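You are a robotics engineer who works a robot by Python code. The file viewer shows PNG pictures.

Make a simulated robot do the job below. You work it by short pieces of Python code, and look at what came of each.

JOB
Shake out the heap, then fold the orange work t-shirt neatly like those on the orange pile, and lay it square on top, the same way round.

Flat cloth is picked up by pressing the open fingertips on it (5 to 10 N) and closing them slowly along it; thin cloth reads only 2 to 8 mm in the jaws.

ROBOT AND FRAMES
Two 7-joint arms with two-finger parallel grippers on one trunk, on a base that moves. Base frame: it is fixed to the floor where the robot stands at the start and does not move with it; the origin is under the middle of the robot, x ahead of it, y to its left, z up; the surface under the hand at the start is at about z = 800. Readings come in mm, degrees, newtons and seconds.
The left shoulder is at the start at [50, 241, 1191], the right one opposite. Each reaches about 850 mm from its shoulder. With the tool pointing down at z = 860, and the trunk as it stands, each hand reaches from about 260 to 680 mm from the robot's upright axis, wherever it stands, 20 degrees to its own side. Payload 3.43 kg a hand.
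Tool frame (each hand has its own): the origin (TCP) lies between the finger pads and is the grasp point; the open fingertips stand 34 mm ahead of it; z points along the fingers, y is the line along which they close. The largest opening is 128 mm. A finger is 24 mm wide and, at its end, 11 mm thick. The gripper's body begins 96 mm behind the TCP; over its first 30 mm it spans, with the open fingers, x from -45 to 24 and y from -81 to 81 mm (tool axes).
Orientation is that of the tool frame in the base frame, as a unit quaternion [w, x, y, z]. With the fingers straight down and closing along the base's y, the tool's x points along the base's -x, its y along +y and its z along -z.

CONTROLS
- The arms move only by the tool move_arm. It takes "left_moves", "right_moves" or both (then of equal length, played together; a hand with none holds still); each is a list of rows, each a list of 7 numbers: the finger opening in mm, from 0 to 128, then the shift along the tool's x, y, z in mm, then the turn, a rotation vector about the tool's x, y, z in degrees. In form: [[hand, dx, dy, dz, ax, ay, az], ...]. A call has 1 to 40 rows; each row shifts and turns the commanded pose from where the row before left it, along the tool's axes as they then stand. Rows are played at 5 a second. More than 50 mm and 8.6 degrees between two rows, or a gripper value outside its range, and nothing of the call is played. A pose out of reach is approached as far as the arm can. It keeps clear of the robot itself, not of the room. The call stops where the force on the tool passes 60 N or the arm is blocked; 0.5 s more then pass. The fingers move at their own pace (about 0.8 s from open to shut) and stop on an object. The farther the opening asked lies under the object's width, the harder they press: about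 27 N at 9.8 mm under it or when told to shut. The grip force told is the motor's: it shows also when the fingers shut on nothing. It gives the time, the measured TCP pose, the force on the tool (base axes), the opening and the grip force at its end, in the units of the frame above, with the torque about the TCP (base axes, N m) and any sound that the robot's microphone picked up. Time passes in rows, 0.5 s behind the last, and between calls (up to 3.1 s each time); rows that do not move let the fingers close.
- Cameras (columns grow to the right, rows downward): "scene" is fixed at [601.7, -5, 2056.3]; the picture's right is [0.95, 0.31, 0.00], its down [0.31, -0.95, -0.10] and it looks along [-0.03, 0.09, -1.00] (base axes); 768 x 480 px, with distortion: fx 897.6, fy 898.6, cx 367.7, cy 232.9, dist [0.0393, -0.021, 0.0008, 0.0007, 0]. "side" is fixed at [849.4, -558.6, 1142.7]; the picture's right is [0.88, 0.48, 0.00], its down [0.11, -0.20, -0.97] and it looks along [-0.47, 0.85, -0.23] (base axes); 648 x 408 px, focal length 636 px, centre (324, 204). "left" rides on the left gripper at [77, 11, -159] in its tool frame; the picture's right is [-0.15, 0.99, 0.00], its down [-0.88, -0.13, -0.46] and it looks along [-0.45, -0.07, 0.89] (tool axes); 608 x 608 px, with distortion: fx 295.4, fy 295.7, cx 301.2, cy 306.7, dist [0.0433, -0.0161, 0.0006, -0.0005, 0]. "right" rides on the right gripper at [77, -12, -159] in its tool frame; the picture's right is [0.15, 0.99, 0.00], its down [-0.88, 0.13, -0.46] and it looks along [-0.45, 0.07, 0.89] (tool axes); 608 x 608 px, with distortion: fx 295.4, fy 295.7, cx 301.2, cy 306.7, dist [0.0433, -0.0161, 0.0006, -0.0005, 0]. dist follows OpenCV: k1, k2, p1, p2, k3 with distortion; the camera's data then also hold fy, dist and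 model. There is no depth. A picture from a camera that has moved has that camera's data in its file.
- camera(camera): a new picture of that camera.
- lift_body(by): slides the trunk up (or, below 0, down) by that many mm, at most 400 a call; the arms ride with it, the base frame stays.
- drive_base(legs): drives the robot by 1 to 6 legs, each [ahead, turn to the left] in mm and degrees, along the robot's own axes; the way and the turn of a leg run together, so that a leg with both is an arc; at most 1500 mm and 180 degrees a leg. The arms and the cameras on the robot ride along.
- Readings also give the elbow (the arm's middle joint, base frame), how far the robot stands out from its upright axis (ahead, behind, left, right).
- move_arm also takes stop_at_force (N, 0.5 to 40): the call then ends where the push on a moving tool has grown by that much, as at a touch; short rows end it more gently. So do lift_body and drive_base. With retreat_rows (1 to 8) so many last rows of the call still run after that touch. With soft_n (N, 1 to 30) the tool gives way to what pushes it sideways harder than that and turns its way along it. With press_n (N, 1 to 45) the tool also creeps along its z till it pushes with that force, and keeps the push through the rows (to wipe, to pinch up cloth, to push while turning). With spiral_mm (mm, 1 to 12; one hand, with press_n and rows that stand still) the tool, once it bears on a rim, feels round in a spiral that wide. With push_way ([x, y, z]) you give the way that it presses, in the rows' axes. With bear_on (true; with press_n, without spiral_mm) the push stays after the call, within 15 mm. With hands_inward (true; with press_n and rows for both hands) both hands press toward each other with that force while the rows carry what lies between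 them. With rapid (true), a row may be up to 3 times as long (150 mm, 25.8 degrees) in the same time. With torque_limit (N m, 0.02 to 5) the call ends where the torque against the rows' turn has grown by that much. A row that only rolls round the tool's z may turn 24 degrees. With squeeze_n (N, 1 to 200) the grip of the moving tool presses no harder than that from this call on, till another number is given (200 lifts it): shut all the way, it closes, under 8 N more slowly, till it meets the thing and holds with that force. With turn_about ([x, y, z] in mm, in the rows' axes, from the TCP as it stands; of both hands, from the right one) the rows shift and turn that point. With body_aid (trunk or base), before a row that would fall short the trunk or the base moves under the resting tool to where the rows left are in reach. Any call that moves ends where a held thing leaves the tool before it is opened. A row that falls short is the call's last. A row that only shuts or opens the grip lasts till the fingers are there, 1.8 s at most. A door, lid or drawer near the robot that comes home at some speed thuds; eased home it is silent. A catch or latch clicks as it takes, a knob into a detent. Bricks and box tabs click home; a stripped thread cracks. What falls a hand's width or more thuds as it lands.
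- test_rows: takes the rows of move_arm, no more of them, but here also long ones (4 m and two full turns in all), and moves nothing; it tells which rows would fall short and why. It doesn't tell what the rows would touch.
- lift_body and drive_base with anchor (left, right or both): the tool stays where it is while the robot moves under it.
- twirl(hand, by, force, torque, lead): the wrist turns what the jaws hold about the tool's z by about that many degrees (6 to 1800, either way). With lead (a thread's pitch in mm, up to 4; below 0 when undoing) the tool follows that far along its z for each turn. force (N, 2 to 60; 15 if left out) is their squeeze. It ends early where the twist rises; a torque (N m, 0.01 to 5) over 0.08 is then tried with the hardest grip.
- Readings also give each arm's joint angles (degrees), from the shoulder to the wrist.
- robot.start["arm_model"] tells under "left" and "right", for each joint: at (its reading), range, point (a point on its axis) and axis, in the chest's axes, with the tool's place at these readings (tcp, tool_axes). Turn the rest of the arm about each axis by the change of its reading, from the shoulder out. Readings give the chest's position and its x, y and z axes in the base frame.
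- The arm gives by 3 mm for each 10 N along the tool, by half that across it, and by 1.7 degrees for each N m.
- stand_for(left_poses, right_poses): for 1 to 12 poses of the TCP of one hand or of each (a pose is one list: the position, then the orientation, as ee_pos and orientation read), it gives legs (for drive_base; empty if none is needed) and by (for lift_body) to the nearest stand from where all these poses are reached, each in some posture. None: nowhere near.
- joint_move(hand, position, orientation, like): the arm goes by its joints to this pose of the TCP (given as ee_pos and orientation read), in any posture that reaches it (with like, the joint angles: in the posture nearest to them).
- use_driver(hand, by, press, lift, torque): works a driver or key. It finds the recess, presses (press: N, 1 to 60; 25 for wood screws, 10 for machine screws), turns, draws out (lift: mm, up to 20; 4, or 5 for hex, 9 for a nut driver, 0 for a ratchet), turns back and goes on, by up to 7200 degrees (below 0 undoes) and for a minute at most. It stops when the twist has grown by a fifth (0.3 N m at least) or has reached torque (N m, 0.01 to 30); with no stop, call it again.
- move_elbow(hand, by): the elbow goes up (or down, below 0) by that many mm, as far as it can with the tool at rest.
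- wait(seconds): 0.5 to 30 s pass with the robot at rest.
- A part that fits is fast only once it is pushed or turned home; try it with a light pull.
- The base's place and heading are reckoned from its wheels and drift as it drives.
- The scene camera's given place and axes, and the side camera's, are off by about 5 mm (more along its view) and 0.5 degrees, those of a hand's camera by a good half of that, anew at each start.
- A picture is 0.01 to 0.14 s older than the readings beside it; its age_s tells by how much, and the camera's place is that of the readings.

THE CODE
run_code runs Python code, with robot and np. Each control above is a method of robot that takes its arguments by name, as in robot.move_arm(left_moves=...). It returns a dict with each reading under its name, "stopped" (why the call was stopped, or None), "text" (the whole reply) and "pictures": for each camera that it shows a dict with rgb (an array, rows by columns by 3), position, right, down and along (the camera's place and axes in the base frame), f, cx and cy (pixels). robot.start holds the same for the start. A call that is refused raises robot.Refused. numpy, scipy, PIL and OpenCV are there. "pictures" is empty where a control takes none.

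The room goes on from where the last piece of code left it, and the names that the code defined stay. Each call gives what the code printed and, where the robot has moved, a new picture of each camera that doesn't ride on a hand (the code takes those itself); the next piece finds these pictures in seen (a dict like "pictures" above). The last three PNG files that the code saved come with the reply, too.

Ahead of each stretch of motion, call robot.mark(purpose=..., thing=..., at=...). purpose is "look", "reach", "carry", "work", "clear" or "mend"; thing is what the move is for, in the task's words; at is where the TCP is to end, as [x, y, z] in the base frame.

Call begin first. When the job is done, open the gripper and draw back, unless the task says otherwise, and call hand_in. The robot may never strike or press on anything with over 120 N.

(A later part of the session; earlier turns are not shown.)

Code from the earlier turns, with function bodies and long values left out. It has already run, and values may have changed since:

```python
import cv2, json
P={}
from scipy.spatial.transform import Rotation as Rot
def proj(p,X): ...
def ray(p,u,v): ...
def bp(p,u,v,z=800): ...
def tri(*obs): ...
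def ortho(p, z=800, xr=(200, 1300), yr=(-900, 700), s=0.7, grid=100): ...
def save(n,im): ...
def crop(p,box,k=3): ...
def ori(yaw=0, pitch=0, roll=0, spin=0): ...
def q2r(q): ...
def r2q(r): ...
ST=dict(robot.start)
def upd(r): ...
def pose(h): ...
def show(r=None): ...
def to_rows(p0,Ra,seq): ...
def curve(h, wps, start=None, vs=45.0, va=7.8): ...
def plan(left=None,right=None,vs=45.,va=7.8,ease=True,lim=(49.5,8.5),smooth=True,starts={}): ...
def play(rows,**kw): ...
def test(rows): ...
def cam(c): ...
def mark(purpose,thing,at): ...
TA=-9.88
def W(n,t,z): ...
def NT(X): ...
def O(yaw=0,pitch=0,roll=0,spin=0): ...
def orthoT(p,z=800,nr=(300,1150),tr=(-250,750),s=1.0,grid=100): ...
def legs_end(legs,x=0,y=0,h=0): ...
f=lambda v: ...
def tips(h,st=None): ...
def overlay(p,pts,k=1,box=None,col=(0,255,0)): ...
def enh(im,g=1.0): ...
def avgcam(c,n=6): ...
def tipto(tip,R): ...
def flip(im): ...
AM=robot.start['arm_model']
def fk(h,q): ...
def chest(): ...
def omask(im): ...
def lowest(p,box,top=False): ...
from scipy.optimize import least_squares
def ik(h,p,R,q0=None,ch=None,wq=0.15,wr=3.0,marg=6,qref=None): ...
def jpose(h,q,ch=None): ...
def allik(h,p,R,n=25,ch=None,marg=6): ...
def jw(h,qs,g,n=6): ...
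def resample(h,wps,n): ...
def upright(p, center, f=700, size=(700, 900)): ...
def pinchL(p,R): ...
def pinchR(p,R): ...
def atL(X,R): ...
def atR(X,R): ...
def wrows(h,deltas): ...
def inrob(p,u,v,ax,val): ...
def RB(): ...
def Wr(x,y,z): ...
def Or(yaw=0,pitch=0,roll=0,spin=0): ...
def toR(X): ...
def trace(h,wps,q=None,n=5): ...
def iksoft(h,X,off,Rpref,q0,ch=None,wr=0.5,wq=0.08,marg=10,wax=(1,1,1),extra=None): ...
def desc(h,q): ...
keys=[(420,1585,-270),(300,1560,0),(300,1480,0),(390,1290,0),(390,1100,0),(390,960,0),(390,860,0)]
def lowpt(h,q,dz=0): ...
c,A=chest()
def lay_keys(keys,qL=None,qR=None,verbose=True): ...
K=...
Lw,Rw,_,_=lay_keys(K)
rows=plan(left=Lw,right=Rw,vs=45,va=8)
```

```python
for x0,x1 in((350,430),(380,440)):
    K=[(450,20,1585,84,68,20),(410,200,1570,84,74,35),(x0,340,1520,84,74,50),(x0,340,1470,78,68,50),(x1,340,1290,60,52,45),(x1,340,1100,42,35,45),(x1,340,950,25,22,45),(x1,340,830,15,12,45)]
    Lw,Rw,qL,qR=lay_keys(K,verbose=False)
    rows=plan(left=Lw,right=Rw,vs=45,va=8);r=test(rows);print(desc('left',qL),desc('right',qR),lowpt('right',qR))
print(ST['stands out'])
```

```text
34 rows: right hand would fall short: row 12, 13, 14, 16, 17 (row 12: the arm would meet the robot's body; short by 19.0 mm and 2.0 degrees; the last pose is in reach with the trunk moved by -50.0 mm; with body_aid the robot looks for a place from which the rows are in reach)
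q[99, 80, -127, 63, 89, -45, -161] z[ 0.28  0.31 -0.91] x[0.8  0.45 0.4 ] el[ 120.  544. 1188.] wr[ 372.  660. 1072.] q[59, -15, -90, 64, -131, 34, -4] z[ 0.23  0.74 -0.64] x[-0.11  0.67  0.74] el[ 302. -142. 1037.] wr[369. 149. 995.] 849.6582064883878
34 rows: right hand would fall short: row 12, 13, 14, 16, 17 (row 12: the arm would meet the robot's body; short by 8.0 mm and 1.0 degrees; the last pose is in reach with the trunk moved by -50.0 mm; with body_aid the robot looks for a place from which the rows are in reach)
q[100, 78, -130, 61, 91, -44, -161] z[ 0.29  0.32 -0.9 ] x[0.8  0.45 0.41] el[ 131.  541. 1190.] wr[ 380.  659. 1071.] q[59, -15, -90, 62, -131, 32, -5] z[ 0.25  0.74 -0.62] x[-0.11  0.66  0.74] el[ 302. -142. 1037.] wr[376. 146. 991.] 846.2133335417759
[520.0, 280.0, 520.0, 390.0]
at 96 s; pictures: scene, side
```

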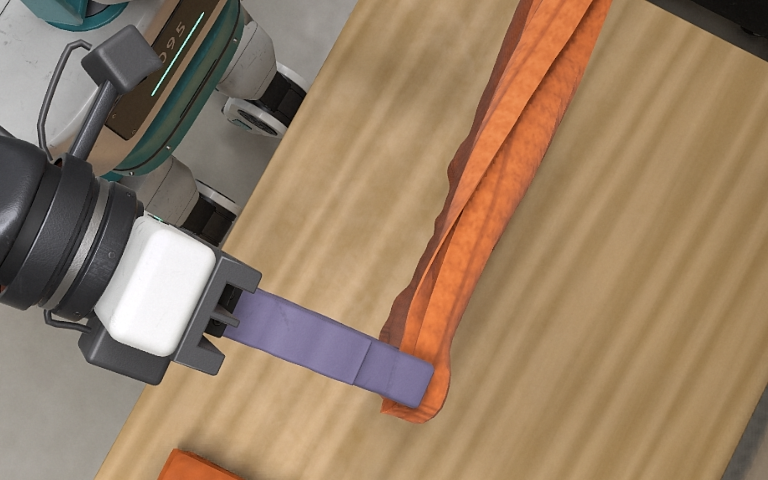

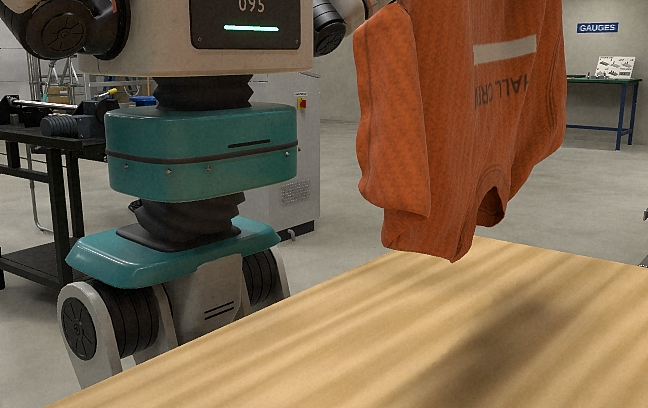

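```python
def lay_keys(keys,qL=None,qR=None,verbose=True):
    qL=np.array(ST['left_joint angles']) if qL is None else qL;qR=np.array(ST['right_joint angles']) if qR is None else qR
    Lw=[];Rw=[]
    for x,lat,z,pl,pr,yr in keys:
        j2=np.interp(z,[1150,1450],[-16,-7])
        ex=lambda q,pp,RR,pts: np.array([5*max(0,j2-q[1]),0.3*max(0,(225 if z>1350 else 0)-pts[3][0])])
        qL,e=iksoft('left',Wr(x,lat+384,max(z+0,885)),(0,0,-30),Or(-10 if lat<150 else 0,pl,0,160),qL,marg=11)
        qR,e2=iksoft('right',Wr(x,lat,z),(0,0,24),Or(yr,pr,0,110+yr*0.6),qR,marg=7,wax=(1.5,1.5,.6),extra=ex)
        Lw.append(jpose('left',qL)+(0,));Rw.append(jpose('right',qR)+(0,))
        if verbose: print(x,lat,z,'e%.0f %.0f'%(e,e2),'\n  L',desc('left',qL),'\n  R',desc('right',qR))
    return Lw,Rw,qL,qR
for x0,x1 in((330,410),(360,420)):
    K=[(450,20,1585,84,68,20),(400,200,1570,84,74,35),(x0,340,1520,84,74,50),(x0,340,1470,78,68,50),(x1,340,1290,60,52,45),(x1,340,1100,42,35,45),(x1,340,950,25,22,45),(x1,340,830,15,12,45)]
    Lw,Rw,qL,qR=lay_keys(K,verbose=x0==330)
    rows=plan(left=Lw,right=Rw,vs=45,va=8);r=test(rows)
```

```text
450 20 1585 e0 0 
  L q[144, 60, -74, 75, 90, -75, -150] z[ 0.97 -0.2  -0.11] x[0.17 0.31 0.93] el[ 146.  500. 1332.] wr[ 249.  444. 1609.] 
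  R q[144, 4, -54, 57, -108, 97, -22] z[ 0.87  0.32 -0.38] x[-0.12  0.88  0.46] el[ 225. -246. 1446.] wr[ 224.  -63. 1684.]
400 200 1570 e0 0 
  L q[151, 69, -77, 65, 83, -77, -161] z[ 1.    0.06 -0.08] x[0.05 0.4  0.92] el[ 107.  525. 1302.] wr[ 195.  571. 1586.] 
  R q[144, -7, -58, 60, -105, 76, -3] z[ 0.77  0.59 -0.24] x[-0.34  0.7   0.63] el[ 223. -186. 1441.] wr[ 200.   46. 1631.]
330 340 1520 e0 0 
  L q[159, 81, -81, 61, 76, -74, -161] z[ 0.96  0.29 -0.02] x[-0.15  0.55  0.82] el[  72.  544. 1255.] wr[ 133.  664. 1524.] 
  R q[146, -8, -79, 71, -93, 33, 16] z[ 0.43  0.9  -0.07] x[-0.54  0.32  0.78] el[ 216. -180. 1444.] wr[ 218.  106. 1538.]
330 340 1470 e0 0 
  L q[159, 85, -83, 66, 76, -79, -161] z[ 0.95  0.28 -0.14] x[-0.05  0.57  0.82] el[  64.  549. 1231.] wr[ 134.  667. 1498.] 
  R q[146, -8, -81, 74, -89, 36, 17] z[ 0.44  0.88 -0.18] x[-0.46  0.4   0.79] el[ 218. -180. 1443.] wr[ 216.  111. 1518.]
410 340 1290 e0 0 
  L q[141, 94, -94, 75, 79, -73, -161] z[ 0.84  0.27 -0.48] x[0.27 0.55 0.79] el[  49.  552. 1185.] wr[ 237.  669. 1388.] 
  R q[133, -12, -90, 76, -90, 41, 15] z[ 0.46  0.75 -0.47] x[-0.3   0.63  0.72] el[ 268. -155. 1393.] wr[ 289.  144. 1411.]
410 340 1100 e0 0 
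  L q[118, 101, -100, 82, 79, -63, -161] z[ 0.63  0.28 -0.73] x[0.54 0.52 0.66] el[  16.  549. 1167.] wr[ 280.  667. 1250.] 
  R q[108, -16, -91, 78, -102, 47, 14] z[ 0.32  0.68 -0.66] x[-0.17  0.73  0.66] el[ 328. -136. 1279.] wr[ 327.  164. 1273.]
410 340 950 e0 0 
  L q[103, 93, -113, 75, 82, -51, -161] z[ 0.41  0.28 -0.87] x[0.73 0.47 0.5 ] el[  53.  552. 1181.] wr[ 326.  665. 1129.] 
  R q[80, -16, -91, 75, -118, 47, 7] z[ 0.22  0.68 -0.7 ] x[-0.11  0.73  0.67] el[ 338. -136. 1139.] wr[ 353.  164. 1133.]
410 340 830 e0 0 
  L q[96, 84, -121, 66, 86, -47, -161] z[ 0.27  0.3  -0.91] x[0.8  0.46 0.39] el[  99.  548. 1184.] wr[ 354.  663. 1073.] 
  R q[60, -16, -90, 66, -130, 39, -2] z[ 0.2   0.7  -0.68] x[-0.08  0.71  0.7 ] el[ 303. -136. 1041.] wr[ 357.  157. 1007.]
35 rows: right hand would fall short: row 13, 14, 15, 16, 17 (row 13: the arm would meet the robot's body; short by 36.0 mm and 5.0 degrees; the last pose is in reach with the trunk moved by -50.0 mm; with body_aid the robot looks for a place from which the rows are in reach)
34 rows: right hand would fall short: row 13, 14, 16, 17 (row 13: the arm would meet the robot's body; short by 28.0 mm and 5.0 degrees; the last pose is in reach with the trunk moved by -50.0 mm; with body_aid the robot looks for a place from which the rows are in reach)
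at 96 s; pictures: scene, side
```

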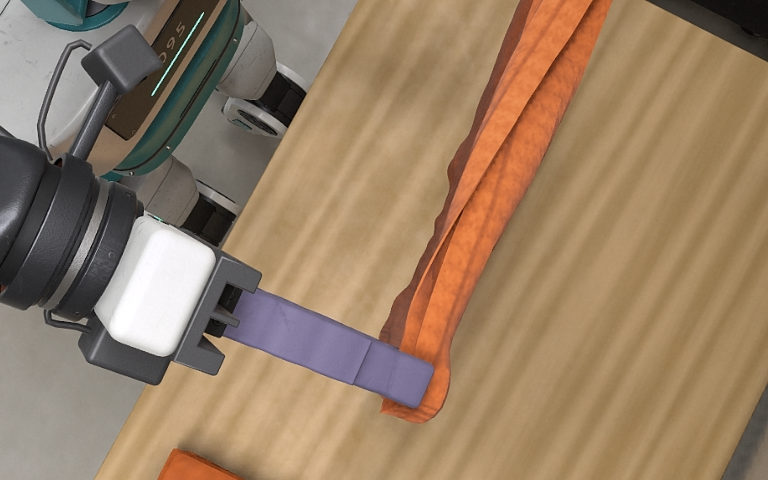

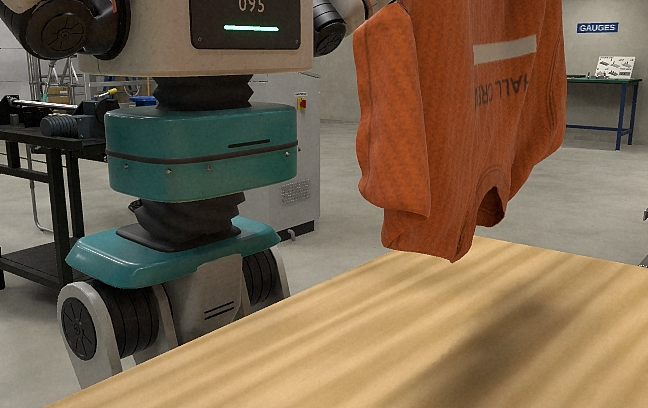

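```python
def lay_keys(keys,qL=None,qR=None,verbose=True,wx=280):
    qL=np.array(ST['left_joint angles']) if qL is None else qL;qR=np.array(ST['right_joint angles']) if qR is None else qR
    Lw=[];Rw=[]
    for x,lat,z,pl,pr,yr in keys:
        j2=np.interp(z,[1150,1450],[-16,-11])
        ex=lambda q,pp,RR,pts: np.array([5*max(0,j2-q[1]),2*max(0,(wx if lat>150 else 240)-pts[5][0])])
        qL,e=iksoft('left',Wr(x,lat+384,max(z+0,885)),(0,0,-30),Or(-10 if lat<150 else 0,pl,0,160),qL,marg=11)
        qR,e2=iksoft('right',Wr(x,lat,z),(0,0,24),Or(yr,pr,0,110+yr*0.6),qR,marg=7,wax=(1.5,1.5,.6),extra=ex)
        Lw.append(jpose('left',qL)+(0,));Rw.append(jpose('right',qR)+(0,))
        if verbose: print(x,lat,z,'e%.0f %.0f'%(e,e2),'\n  L',desc('left',qL),'\n  R',desc('right',qR))
    return Lw,Rw,qL,qR
for x0,x1,wx in((350,420,280),(380,430,295)):
    K=[(450,20,1585,84,68,20),(420,200,1570,84,74,35),(x0,340,1520,84,74,50),(x0,340,1470,78,68,50),(x1,340,1290,60,52,45),(x1,340,1100,42,35,45),(x1,340,950,25,22,45),(x1,340,830,15,12,45)]
    Lw,Rw,qL,qR=lay_keys(K,verbose=x0==350,wx=wx)
    rows=plan(left=Lw,right=Rw,vs=45,va=8);r=test(rows)
```

```text
450 20 1585 e0 0 
  L q[144, 60, -74, 75, 90, -75, -150] z[ 0.97 -0.2  -0.11] x[0.17 0.31 0.93] el[ 146.  500. 1332.] wr[ 249.  444. 1609.] 
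  R q[145, 3, -55, 50, -101, 97, -27] z[ 0.81  0.38 -0.45] x[-0.14  0.87  0.47] el[ 217. -243. 1451.] wr[ 240.  -79. 1702.]
420 200 1570 e0 0 
  L q[150, 68, -78, 63, 83, -75, -161] z[ 0.99  0.07 -0.08] x[0.04 0.4  0.92] el[ 114.  521. 1307.] wr[ 215.  570. 1586.] 
  R q[139, -10, -46, 42, -95, 78, -25] z[ 0.54  0.75 -0.37] x[-0.39  0.62  0.68] el[ 238. -171. 1426.] wr[ 279.    4. 1667.]
350 340 1520 e0 0 
  L q[159, 79, -85, 60, 77, -71, -161] z[ 0.95  0.3  -0.02] x[-0.15  0.54  0.83] el[  76.  542. 1261.] wr[ 153.  663. 1525.] 
  R q[142, -11, -77, 54, -58, 40, -22] z[ 0.27  0.94 -0.21] x[-0.49  0.33  0.81] el[ 230. -162. 1429.] wr[ 279.   96. 1576.]
350 340 1470 e0 0 
  L q[159, 84, -87, 65, 77, -76, -161] z[ 0.95  0.28 -0.14] x[-0.04  0.56  0.83] el[  67.  548. 1237.] wr[ 154.  666. 1499.] 
  R q[146, -11, -86, 56, -47, 42, -22] z[ 0.27  0.9  -0.34] x[-0.42  0.43  0.8 ] el[ 218. -162. 1438.] wr[ 279.  106. 1560.]
420 340 1290 e0 0 
  L q[143, 93, -98, 74, 79, -71, -161] z[ 0.84  0.27 -0.47] x[0.27 0.54 0.79] el[  54.  552. 1190.] wr[ 247.  669. 1388.] 
  R q[135, -14, -92, 71, -83, 42, 7] z[ 0.47  0.73 -0.5 ] x[-0.31  0.67  0.68] el[ 260. -146. 1397.] wr[ 298.  151. 1421.]
420 340 1100 e0 0 
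  L q[122, 100, -104, 80, 79, -63, -161] z[ 0.63  0.28 -0.72] x[0.54 0.52 0.66] el[  25.  550. 1168.] wr[ 290.  667. 1249.] 
  R q[107, -16, -91, 77, -101, 47, 11] z[ 0.32  0.68 -0.66] x[-0.18  0.73  0.66] el[ 329. -136. 1276.] wr[ 336.  164. 1272.]
420 340 950 e0 0 
  L q[107, 91, -118, 73, 83, -51, -161] z[ 0.41  0.29 -0.87] x[0.73 0.47 0.5 ] el[  63.  551. 1183.] wr[ 336.  665. 1128.] 
  R q[80, -16, -91, 73, -118, 46, 5] z[ 0.23  0.68 -0.7 ] x[-0.12  0.73  0.67] el[ 338. -136. 1139.] wr[ 360.  163. 1131.]
420 340 830 e0 0 
  L q[98, 82, -124, 65, 88, -46, -161] z[ 0.28  0.3  -0.91] x[0.8  0.45 0.39] el[ 109.  546. 1186.] wr[ 363.  662. 1073.] 
  R q[60, -16, -90, 64, -130, 38, -3] z[ 0.22  0.71 -0.67] x[-0.09  0.7   0.71] el[ 303. -136. 1042.] wr[ 363.  156. 1005.]
34 rows: right hand would fall short: row 22, 23, 24, 25, 26, 27, 28, 29, 30, 31, 32, 33, 34 (row 22: the arm would meet the robot's body; short by 24.0 mm and 2.0 degrees; the last pose is in reach with the trunk moved by -50.0 mm; with body_aid the robot looks for a place from which the rows are in reach)
34 rows: right hand would fall short: row 21, 22, 23, 24, 25, 26, 27, 28, 29, 30, 31, 32, 33, 34 (row 21: the arm would meet the robot's body; short by 10.0 mm and 1.0 degrees; the last pose is in reach with the trunk moved by -50.0 mm; with body_aid the robot looks for a place from which the rows are in reach)
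at 96 s; pictures: scene, side
```

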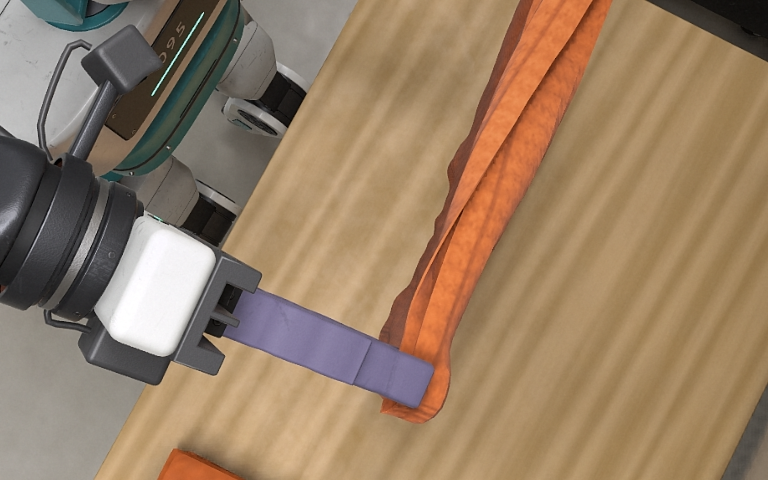

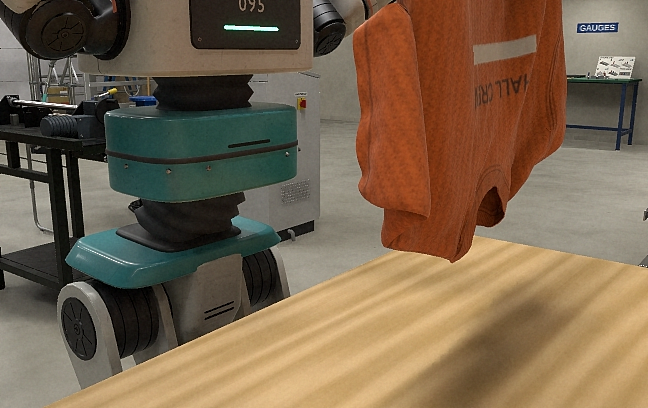

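```python
def lay_keys(keys,qL=None,qR=None,verbose=True,wx=280,j2lo=-13,j2hi=-10):
    qL=np.array(ST['left_joint angles']) if qL is None else qL;qR=np.array(ST['right_joint angles']) if qR is None else qR
    Lw=[];Rw=[]
    for x,lat,z,pl,pr,yr in keys:
        j2=np.interp(z,[1050,1400],[j2lo,j2hi])
        ex=lambda q,pp,RR,pts: np.array([8*max(0,j2-q[1]),2*max(0,(wx if lat>150 else 240)-pts[5][0])])
        qL,e=iksoft('left',Wr(x,lat+384,max(z+0,885)),(0,0,-30),Or(-10 if lat<150 else 0,pl,0,160),qL,marg=11)
        qR,e2=iksoft('right',Wr(x,lat,z),(0,0,24),Or(yr,pr,0,110+yr*0.6),qR,marg=7,wax=(1.5,1.5,.6),extra=ex)
        Lw.append(jpose('left',qL)+(0,));Rw.append(jpose('right',qR)+(0,))
        if verbose: print(x,lat,z,'e%.0f %.0f'%(e,e2),'\n  L',desc('left',qL),'\n  R',desc('right',qR))
    return Lw,Rw,qL,qR
for x0,x1,wx,j2lo,j2hi,lat in((350,420,270,-13,-8,335),(360,420,275,-11,-6,330),(370,420,260,-14,-11,335)):
    K=[(450,20,1585,84,68,20),(420,200,1570,84,74,35),(x0,lat,1520,84,74,50),(x0,lat,1470,78,68,50),(x1,lat,1290,60,52,45),(x1,lat,1100,42,35,45),(x1,lat,950,25,22,45),(x1,lat,835,15,12,45)]
    Lw,Rw,qL,qR=lay_keys(K,verbose=False,wx=wx,j2lo=j2lo,j2hi=j2hi)
    rows=plan(left=Lw,right=Rw,vs=45,va=8);r=test(rows);print(desc('right',qR),lowpt('right',qR))
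```

```text
34 rows: every row is in reach
q[60, -14, -90, 67, -131, 36, -2] z[ 0.21  0.73 -0.65] x[-0.1   0.67  0.73] el[ 306. -149. 1039.] wr[ 364.  144. 1003.] 857.4335500614765
34 rows: every row is in reach
q[59, -12, -90, 69, -132, 34, -2] z[ 0.21  0.75 -0.62] x[-0.1   0.65  0.75] el[ 306. -159. 1033.] wr[364. 134. 997.] 853.6366833423197
34 rows: every row is in reach
q[60, -15, -90, 66, -130, 38, -2] z[ 0.21  0.71 -0.67] x[-0.09  0.69  0.71] el[ 307. -144. 1043.] wr[ 365.  149. 1008.] 861.2848341215579
at 96 s; pictures: scene, side
```

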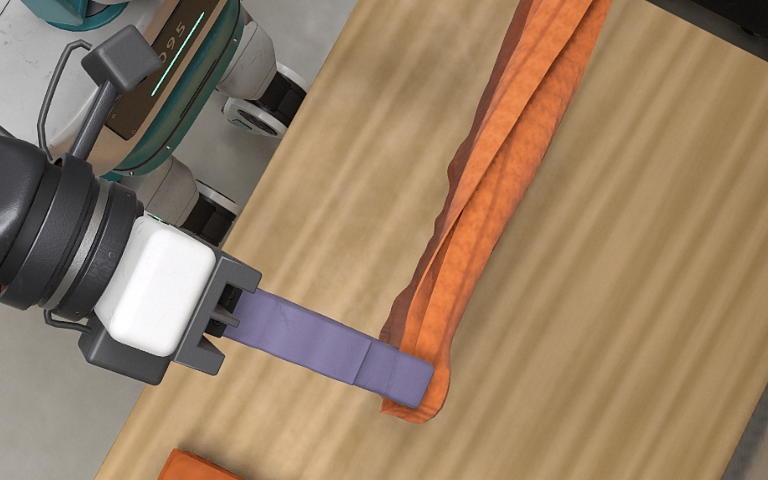

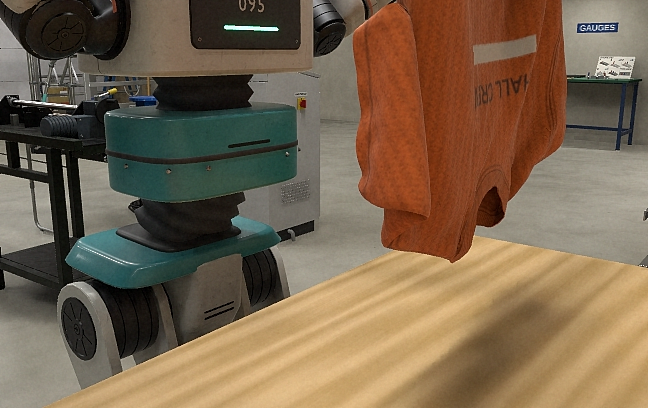

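```python
def basent():
    x,y,h=ST['robot x, y, heading'];v=NT([x,y,0]);return np.array([v[0],v[1],h-TA])
print(basent())
def after(legs,h='right'):
    x,y,hd=ST['robot x, y, heading'];X,Y,H=legs_end(legs,x,y,hd)
    return np.array([X,Y,0])+Rot.from_euler('z',H-hd,degrees=True).apply(pose(h)[0]-[x,y,0])
def drive(legs,purpose,thing,h='right',**kw):
    mark(purpose,thing,pose(h)[0] if kw.get('anchor') else after(legs,h))
    r=upd(robot.drive_base(legs=[[float(a),float(b)] for a,b in legs],**kw));show(r);print('base n,t,h',basent().round(1));return r
r=drive([[-55,-90-basent()[2]]],'carry','the orange work t-shirt')
```

```text
[136.23098959 251.70823879  -2.12      ]
t 100.1 stopped None base [150.8, 265.1, -103.1] trunk [-360.0, 41.0]
  left [238.6, -258.9, 1580.0] z [-0.87 -0.47 -0.17] y [-0.49  0.79  0.37] F [-3.0, 4.0, -0.6] w 4.5 gf 26.6 J [134.5, 45.8, -67.4, 65.6, 118.9, -71.2, -164.0] el [539.0, -43.0, 1355.0]
  right [-105.4, -149.6, 1594.6] z [-0.1  -0.88 -0.47] y [-0.09 -0.46  0.88] F [-0.7, 1.2, -0.7] w 2.7 gf 27.0 J [145.9, 17.4, -61.6, 54.9, -105.4, 104.7, -56.8] el [-208.0, 132.0, 1443.0]
base n,t,h [103.1 287.  -93.2]
at 100 s; pictures: scene, side
```

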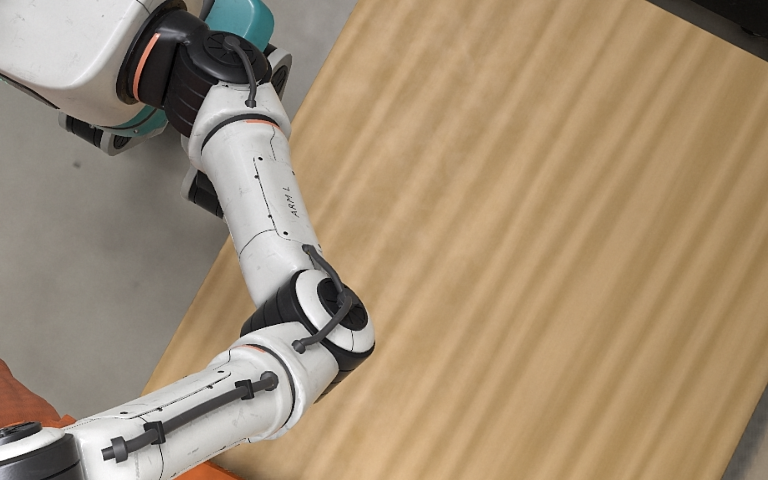

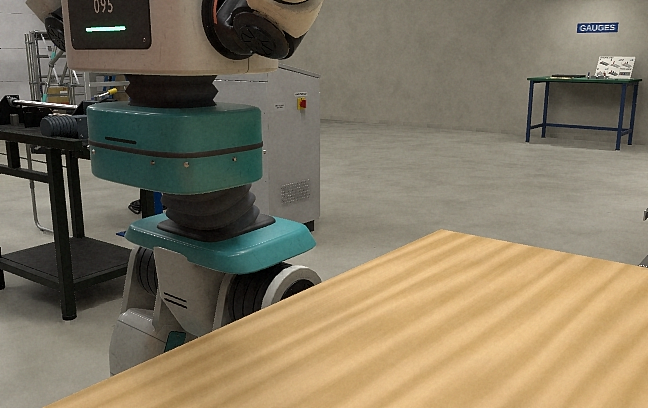

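```python
PL=cam('left');PR=cam('right');SC=cam('scene');SD=cam('side')
def draw_table(p,n0=352,k=1.4):
    pts=[W(n0,t,800) for t in np.arange(-900,690,25)]+[W(n0+751,t,800) for t in np.arange(-900,690,25)]+[W(n,681,800) for n in np.arange(n0,n0+751,25)]
    return overlay(p,np.array(pts),k)
save('a.png',np.hstack([draw_table(PL),draw_table(PR)]))
c,A=chest();pts=np.array([c+A@x for x in fk('left',ST['left_joint angles'])[2]])
save('b.png',overlay(SC,pts,1.5))
```

```text
at 103 s; pictures: a.png, b.png
```

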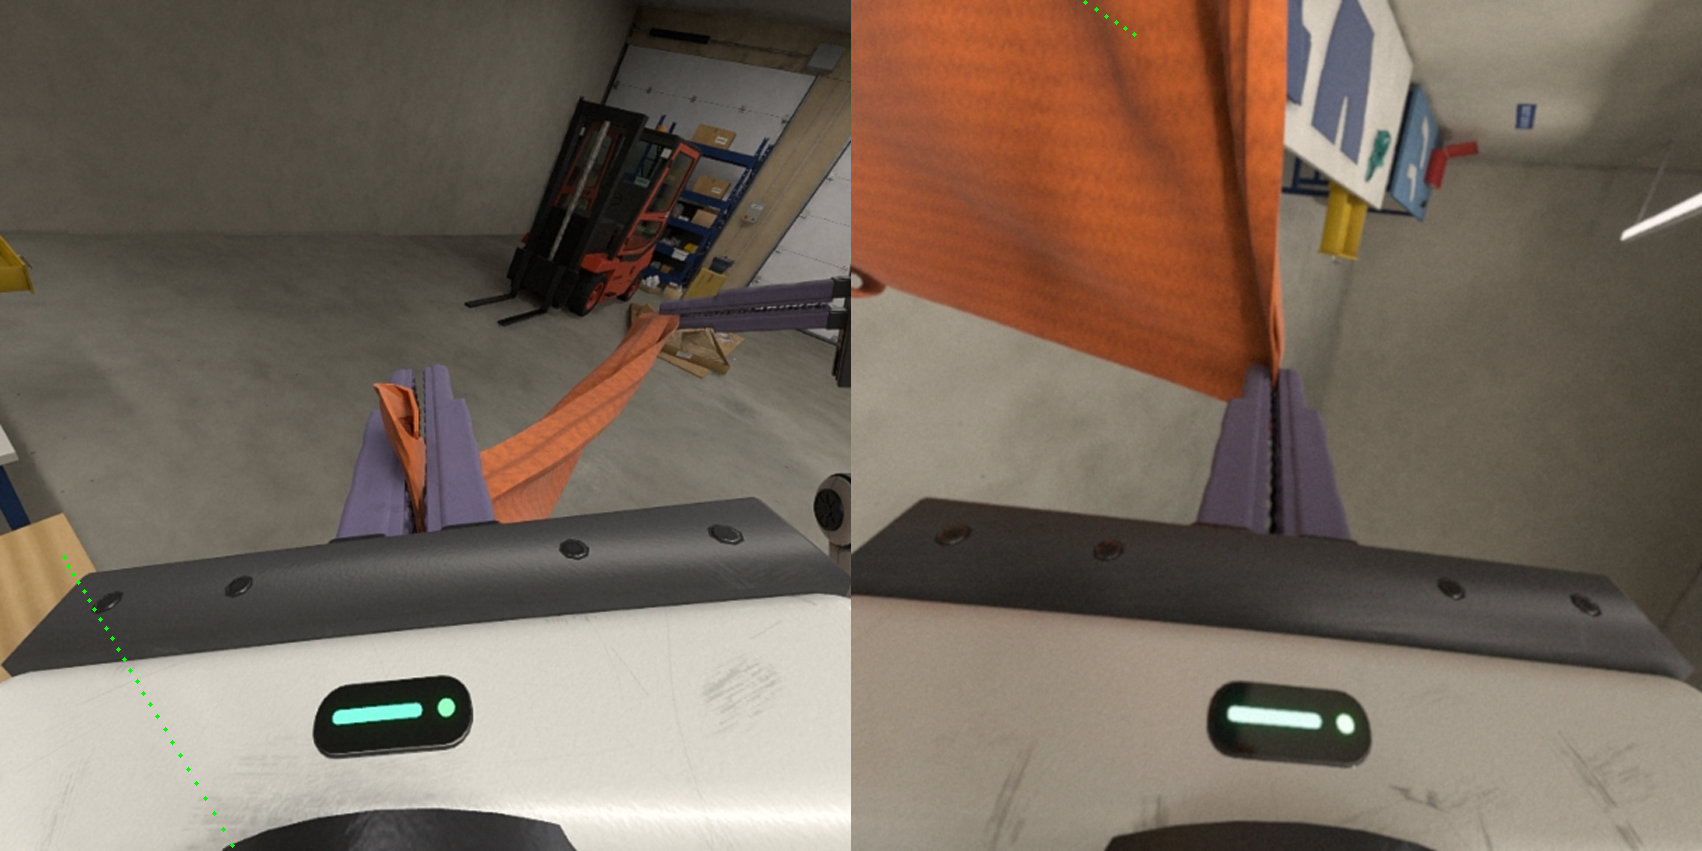

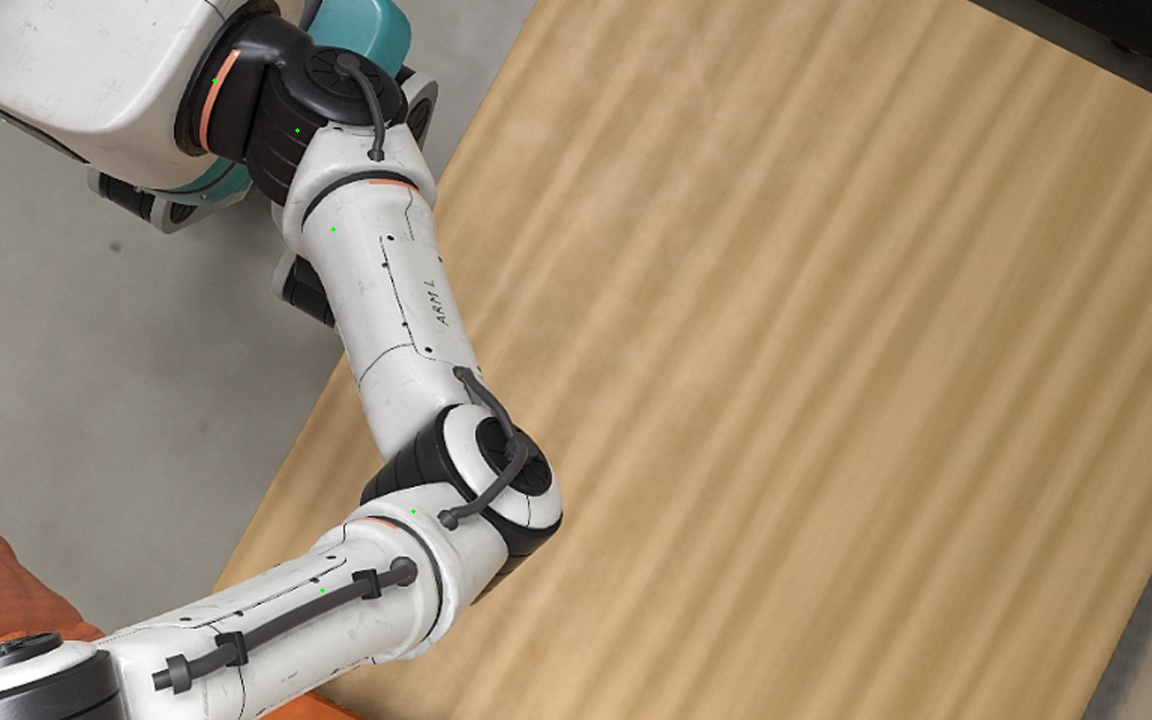

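```python
PL=avgcam('left',4);SD=avgcam('side',4)
for uv in[(63/1.4,515/1.4),(96/1.4,572/1.4)]:
    X=bp(PL,*uv);print(NT(X).round(),toR(X).round())
save('a.png',np.hstack([crop(PL,(0,330,120,490),6),crop(SD,(70,0,330,320),3)]))
print(basent())
```

```text
[  317. -1013.   800.] [1283.  294.  800.]
[ 322. -828.  800.] [1098.  288.  800.]
[103.07628524 287.04342776 -93.22      ]
at 104 s; pictures: a.png
```

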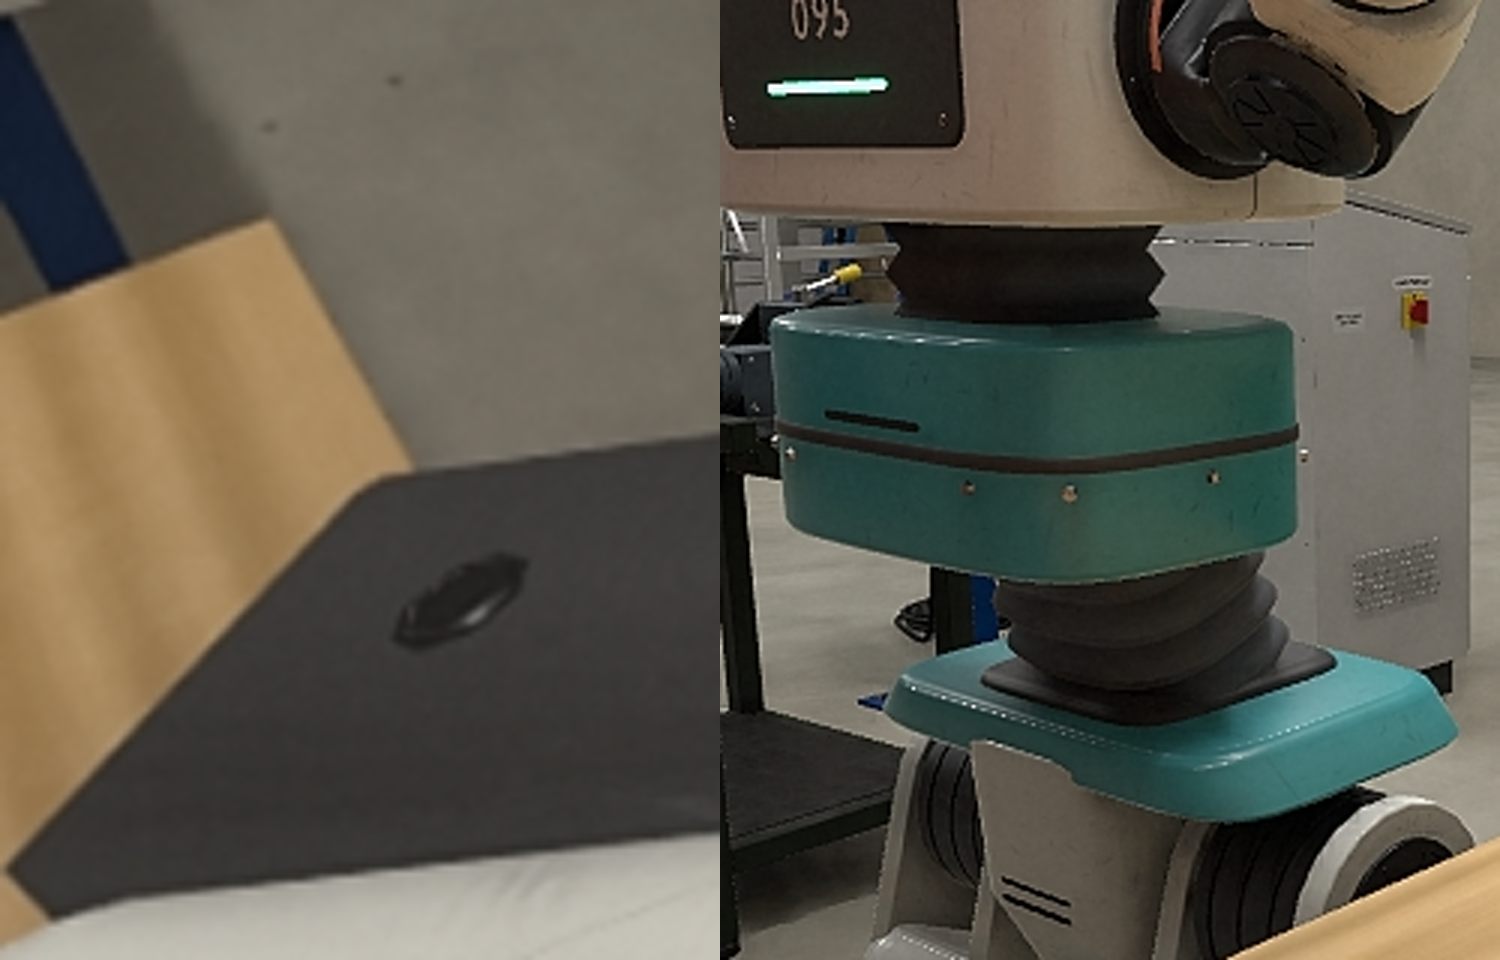

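```python
r=drive([[-640,2.4]],'carry','the orange work t-shirt')
PL=cam('left');PR=cam('right')
save('a.png',np.hstack([draw_table(PL),draw_table(PR)]))
```

```text
t 110.2 stopped stopped in leg 1: the robot was blocked (the scanner: something stands in the base's way); the commanded pose is now the measured one base [210.2, 526.9, -102.1] trunk [-360.0, 41.0]
  left [311.9, 8.9, 1579.9] z [-0.86 -0.49 -0.17] y [-0.52  0.77  0.37] F [-3.5, 1.8, 0.7] w 4.5 gf 27.0 J [134.5, 45.8, -67.4, 65.6, 118.9, -71.2, -164.0] el [606.0, 232.0, 1355.0]
  right [-34.7, 109.6, 1594.7] z [-0.08 -0.88 -0.47] y [-0.08 -0.47  0.88] F [0.0, 0.5, -0.7] w 2.7 gf 26.8 J [145.9, 17.4, -61.6, 54.9, -105.4, 104.7, -56.8] el [-145.0, 388.0, 1443.0]
base n,t,h [116.7 555.2 -92.2]
at 110 s; pictures: scene, side, a.png
```

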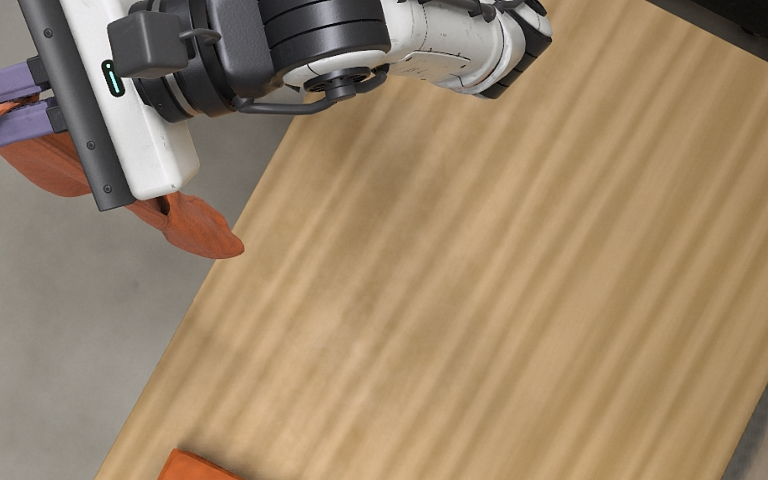

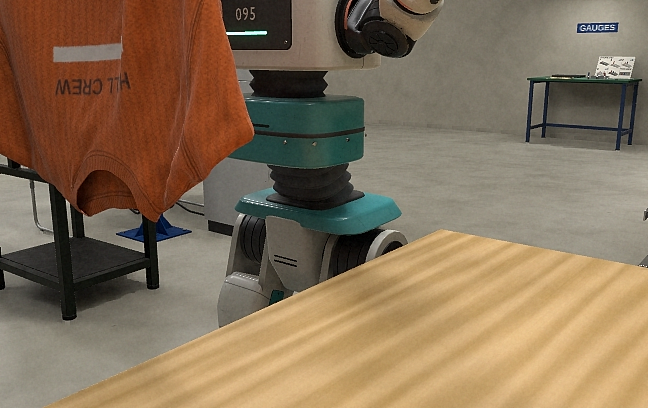

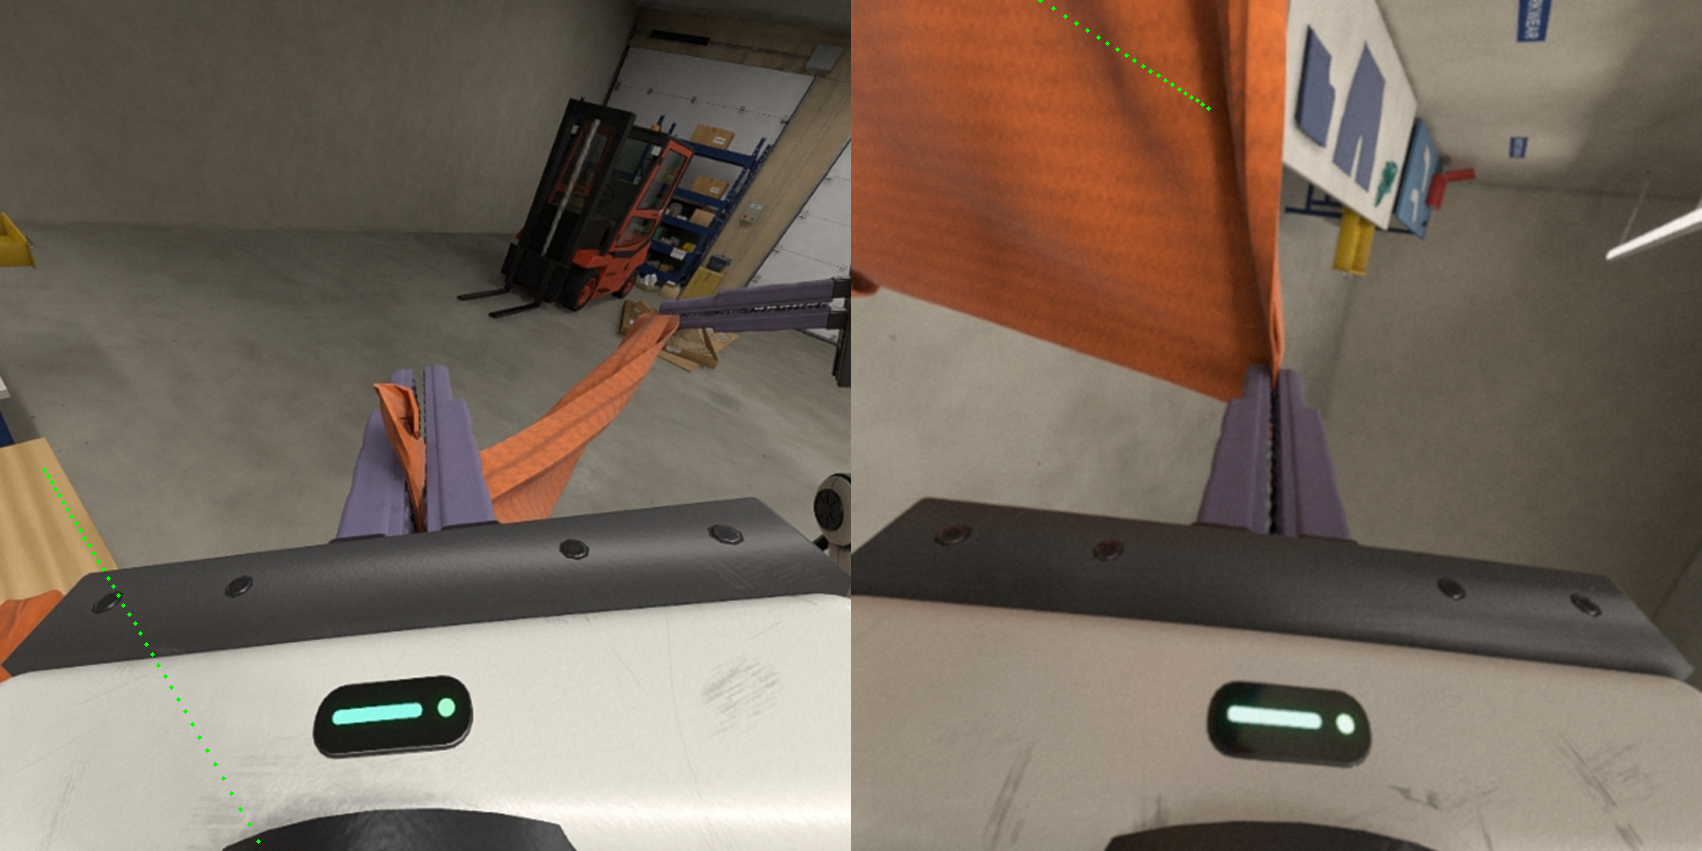

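```python
print(ST['text'])
for uv in[(408,207),(5,196)]: print('leg foot',NT(bp(P['left'],*uv,0)).round())
print('right cam leg',NT(bp(P['right'],457,243,0)).round())
save('o1.png',orthoT(P['left'],0,(-400,800),(-400,1600),0.6))
save('a.png',crop(P['left'],(380,150,608,400),4))
SD=avgcam('side',4);save('b.png',crop(SD,(180,40,480,340),3.5))
```

```text
t: 110.2
left_ee_pos: [311.9, 8.9, 1579.9]
left_orientation: [-0.643, -0.334, 0.687, -0.044]
left_force: [-3.5, 1.8, 0.7]
left_torque: [0.26, -0.46, 0.93]
left_grip_width: 4.5
left_grip_force: 27.0
left_joint angles: [134.5, 45.8, -67.4, 65.6, 118.9, -71.2, -164.0]
left_elbow: [606.0, 232.0, 1355.0]
right_ee_pos: [-34.7, 109.6, 1594.7]
right_orientation: [0.514, 0.856, -0.053, -0.012]
right_force: [0.0, 0.5, -0.7]
right_torque: [0.07, -0.09, -0.03]
right_grip_width: 2.7
right_grip_force: 26.8
right_joint angles: [145.9, 17.4, -61.6, 54.9, -105.4, 104.7, -56.8]
right_elbow: [-145.0, 388.0, 1443.0]
trunk travel left (down, up): [-360.0, 41.0]
robot x, y, heading: [210.2, 526.9, -102.1]
stands out: [520.0, 280.0, 520.0, 390.0]
chest position: [208.6, 529.2, 1188.8]
chest axes: [[-0.2065, -0.9785, -0.0001], [0.9785, -0.2065, 0.0], [0.0, -0.0001, 1.0]]
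stops so far: 1
stopped in leg 1: the robot was blocked (the scanner: something stands in the base's way); the commanded pose is now the measured one
leg foot [413. 641.   0.]
leg foot [ 420. -955.    0.]
right cam leg [408. 655.   0.]
at 111 s; pictures: o1.png, a.png, b.png
```

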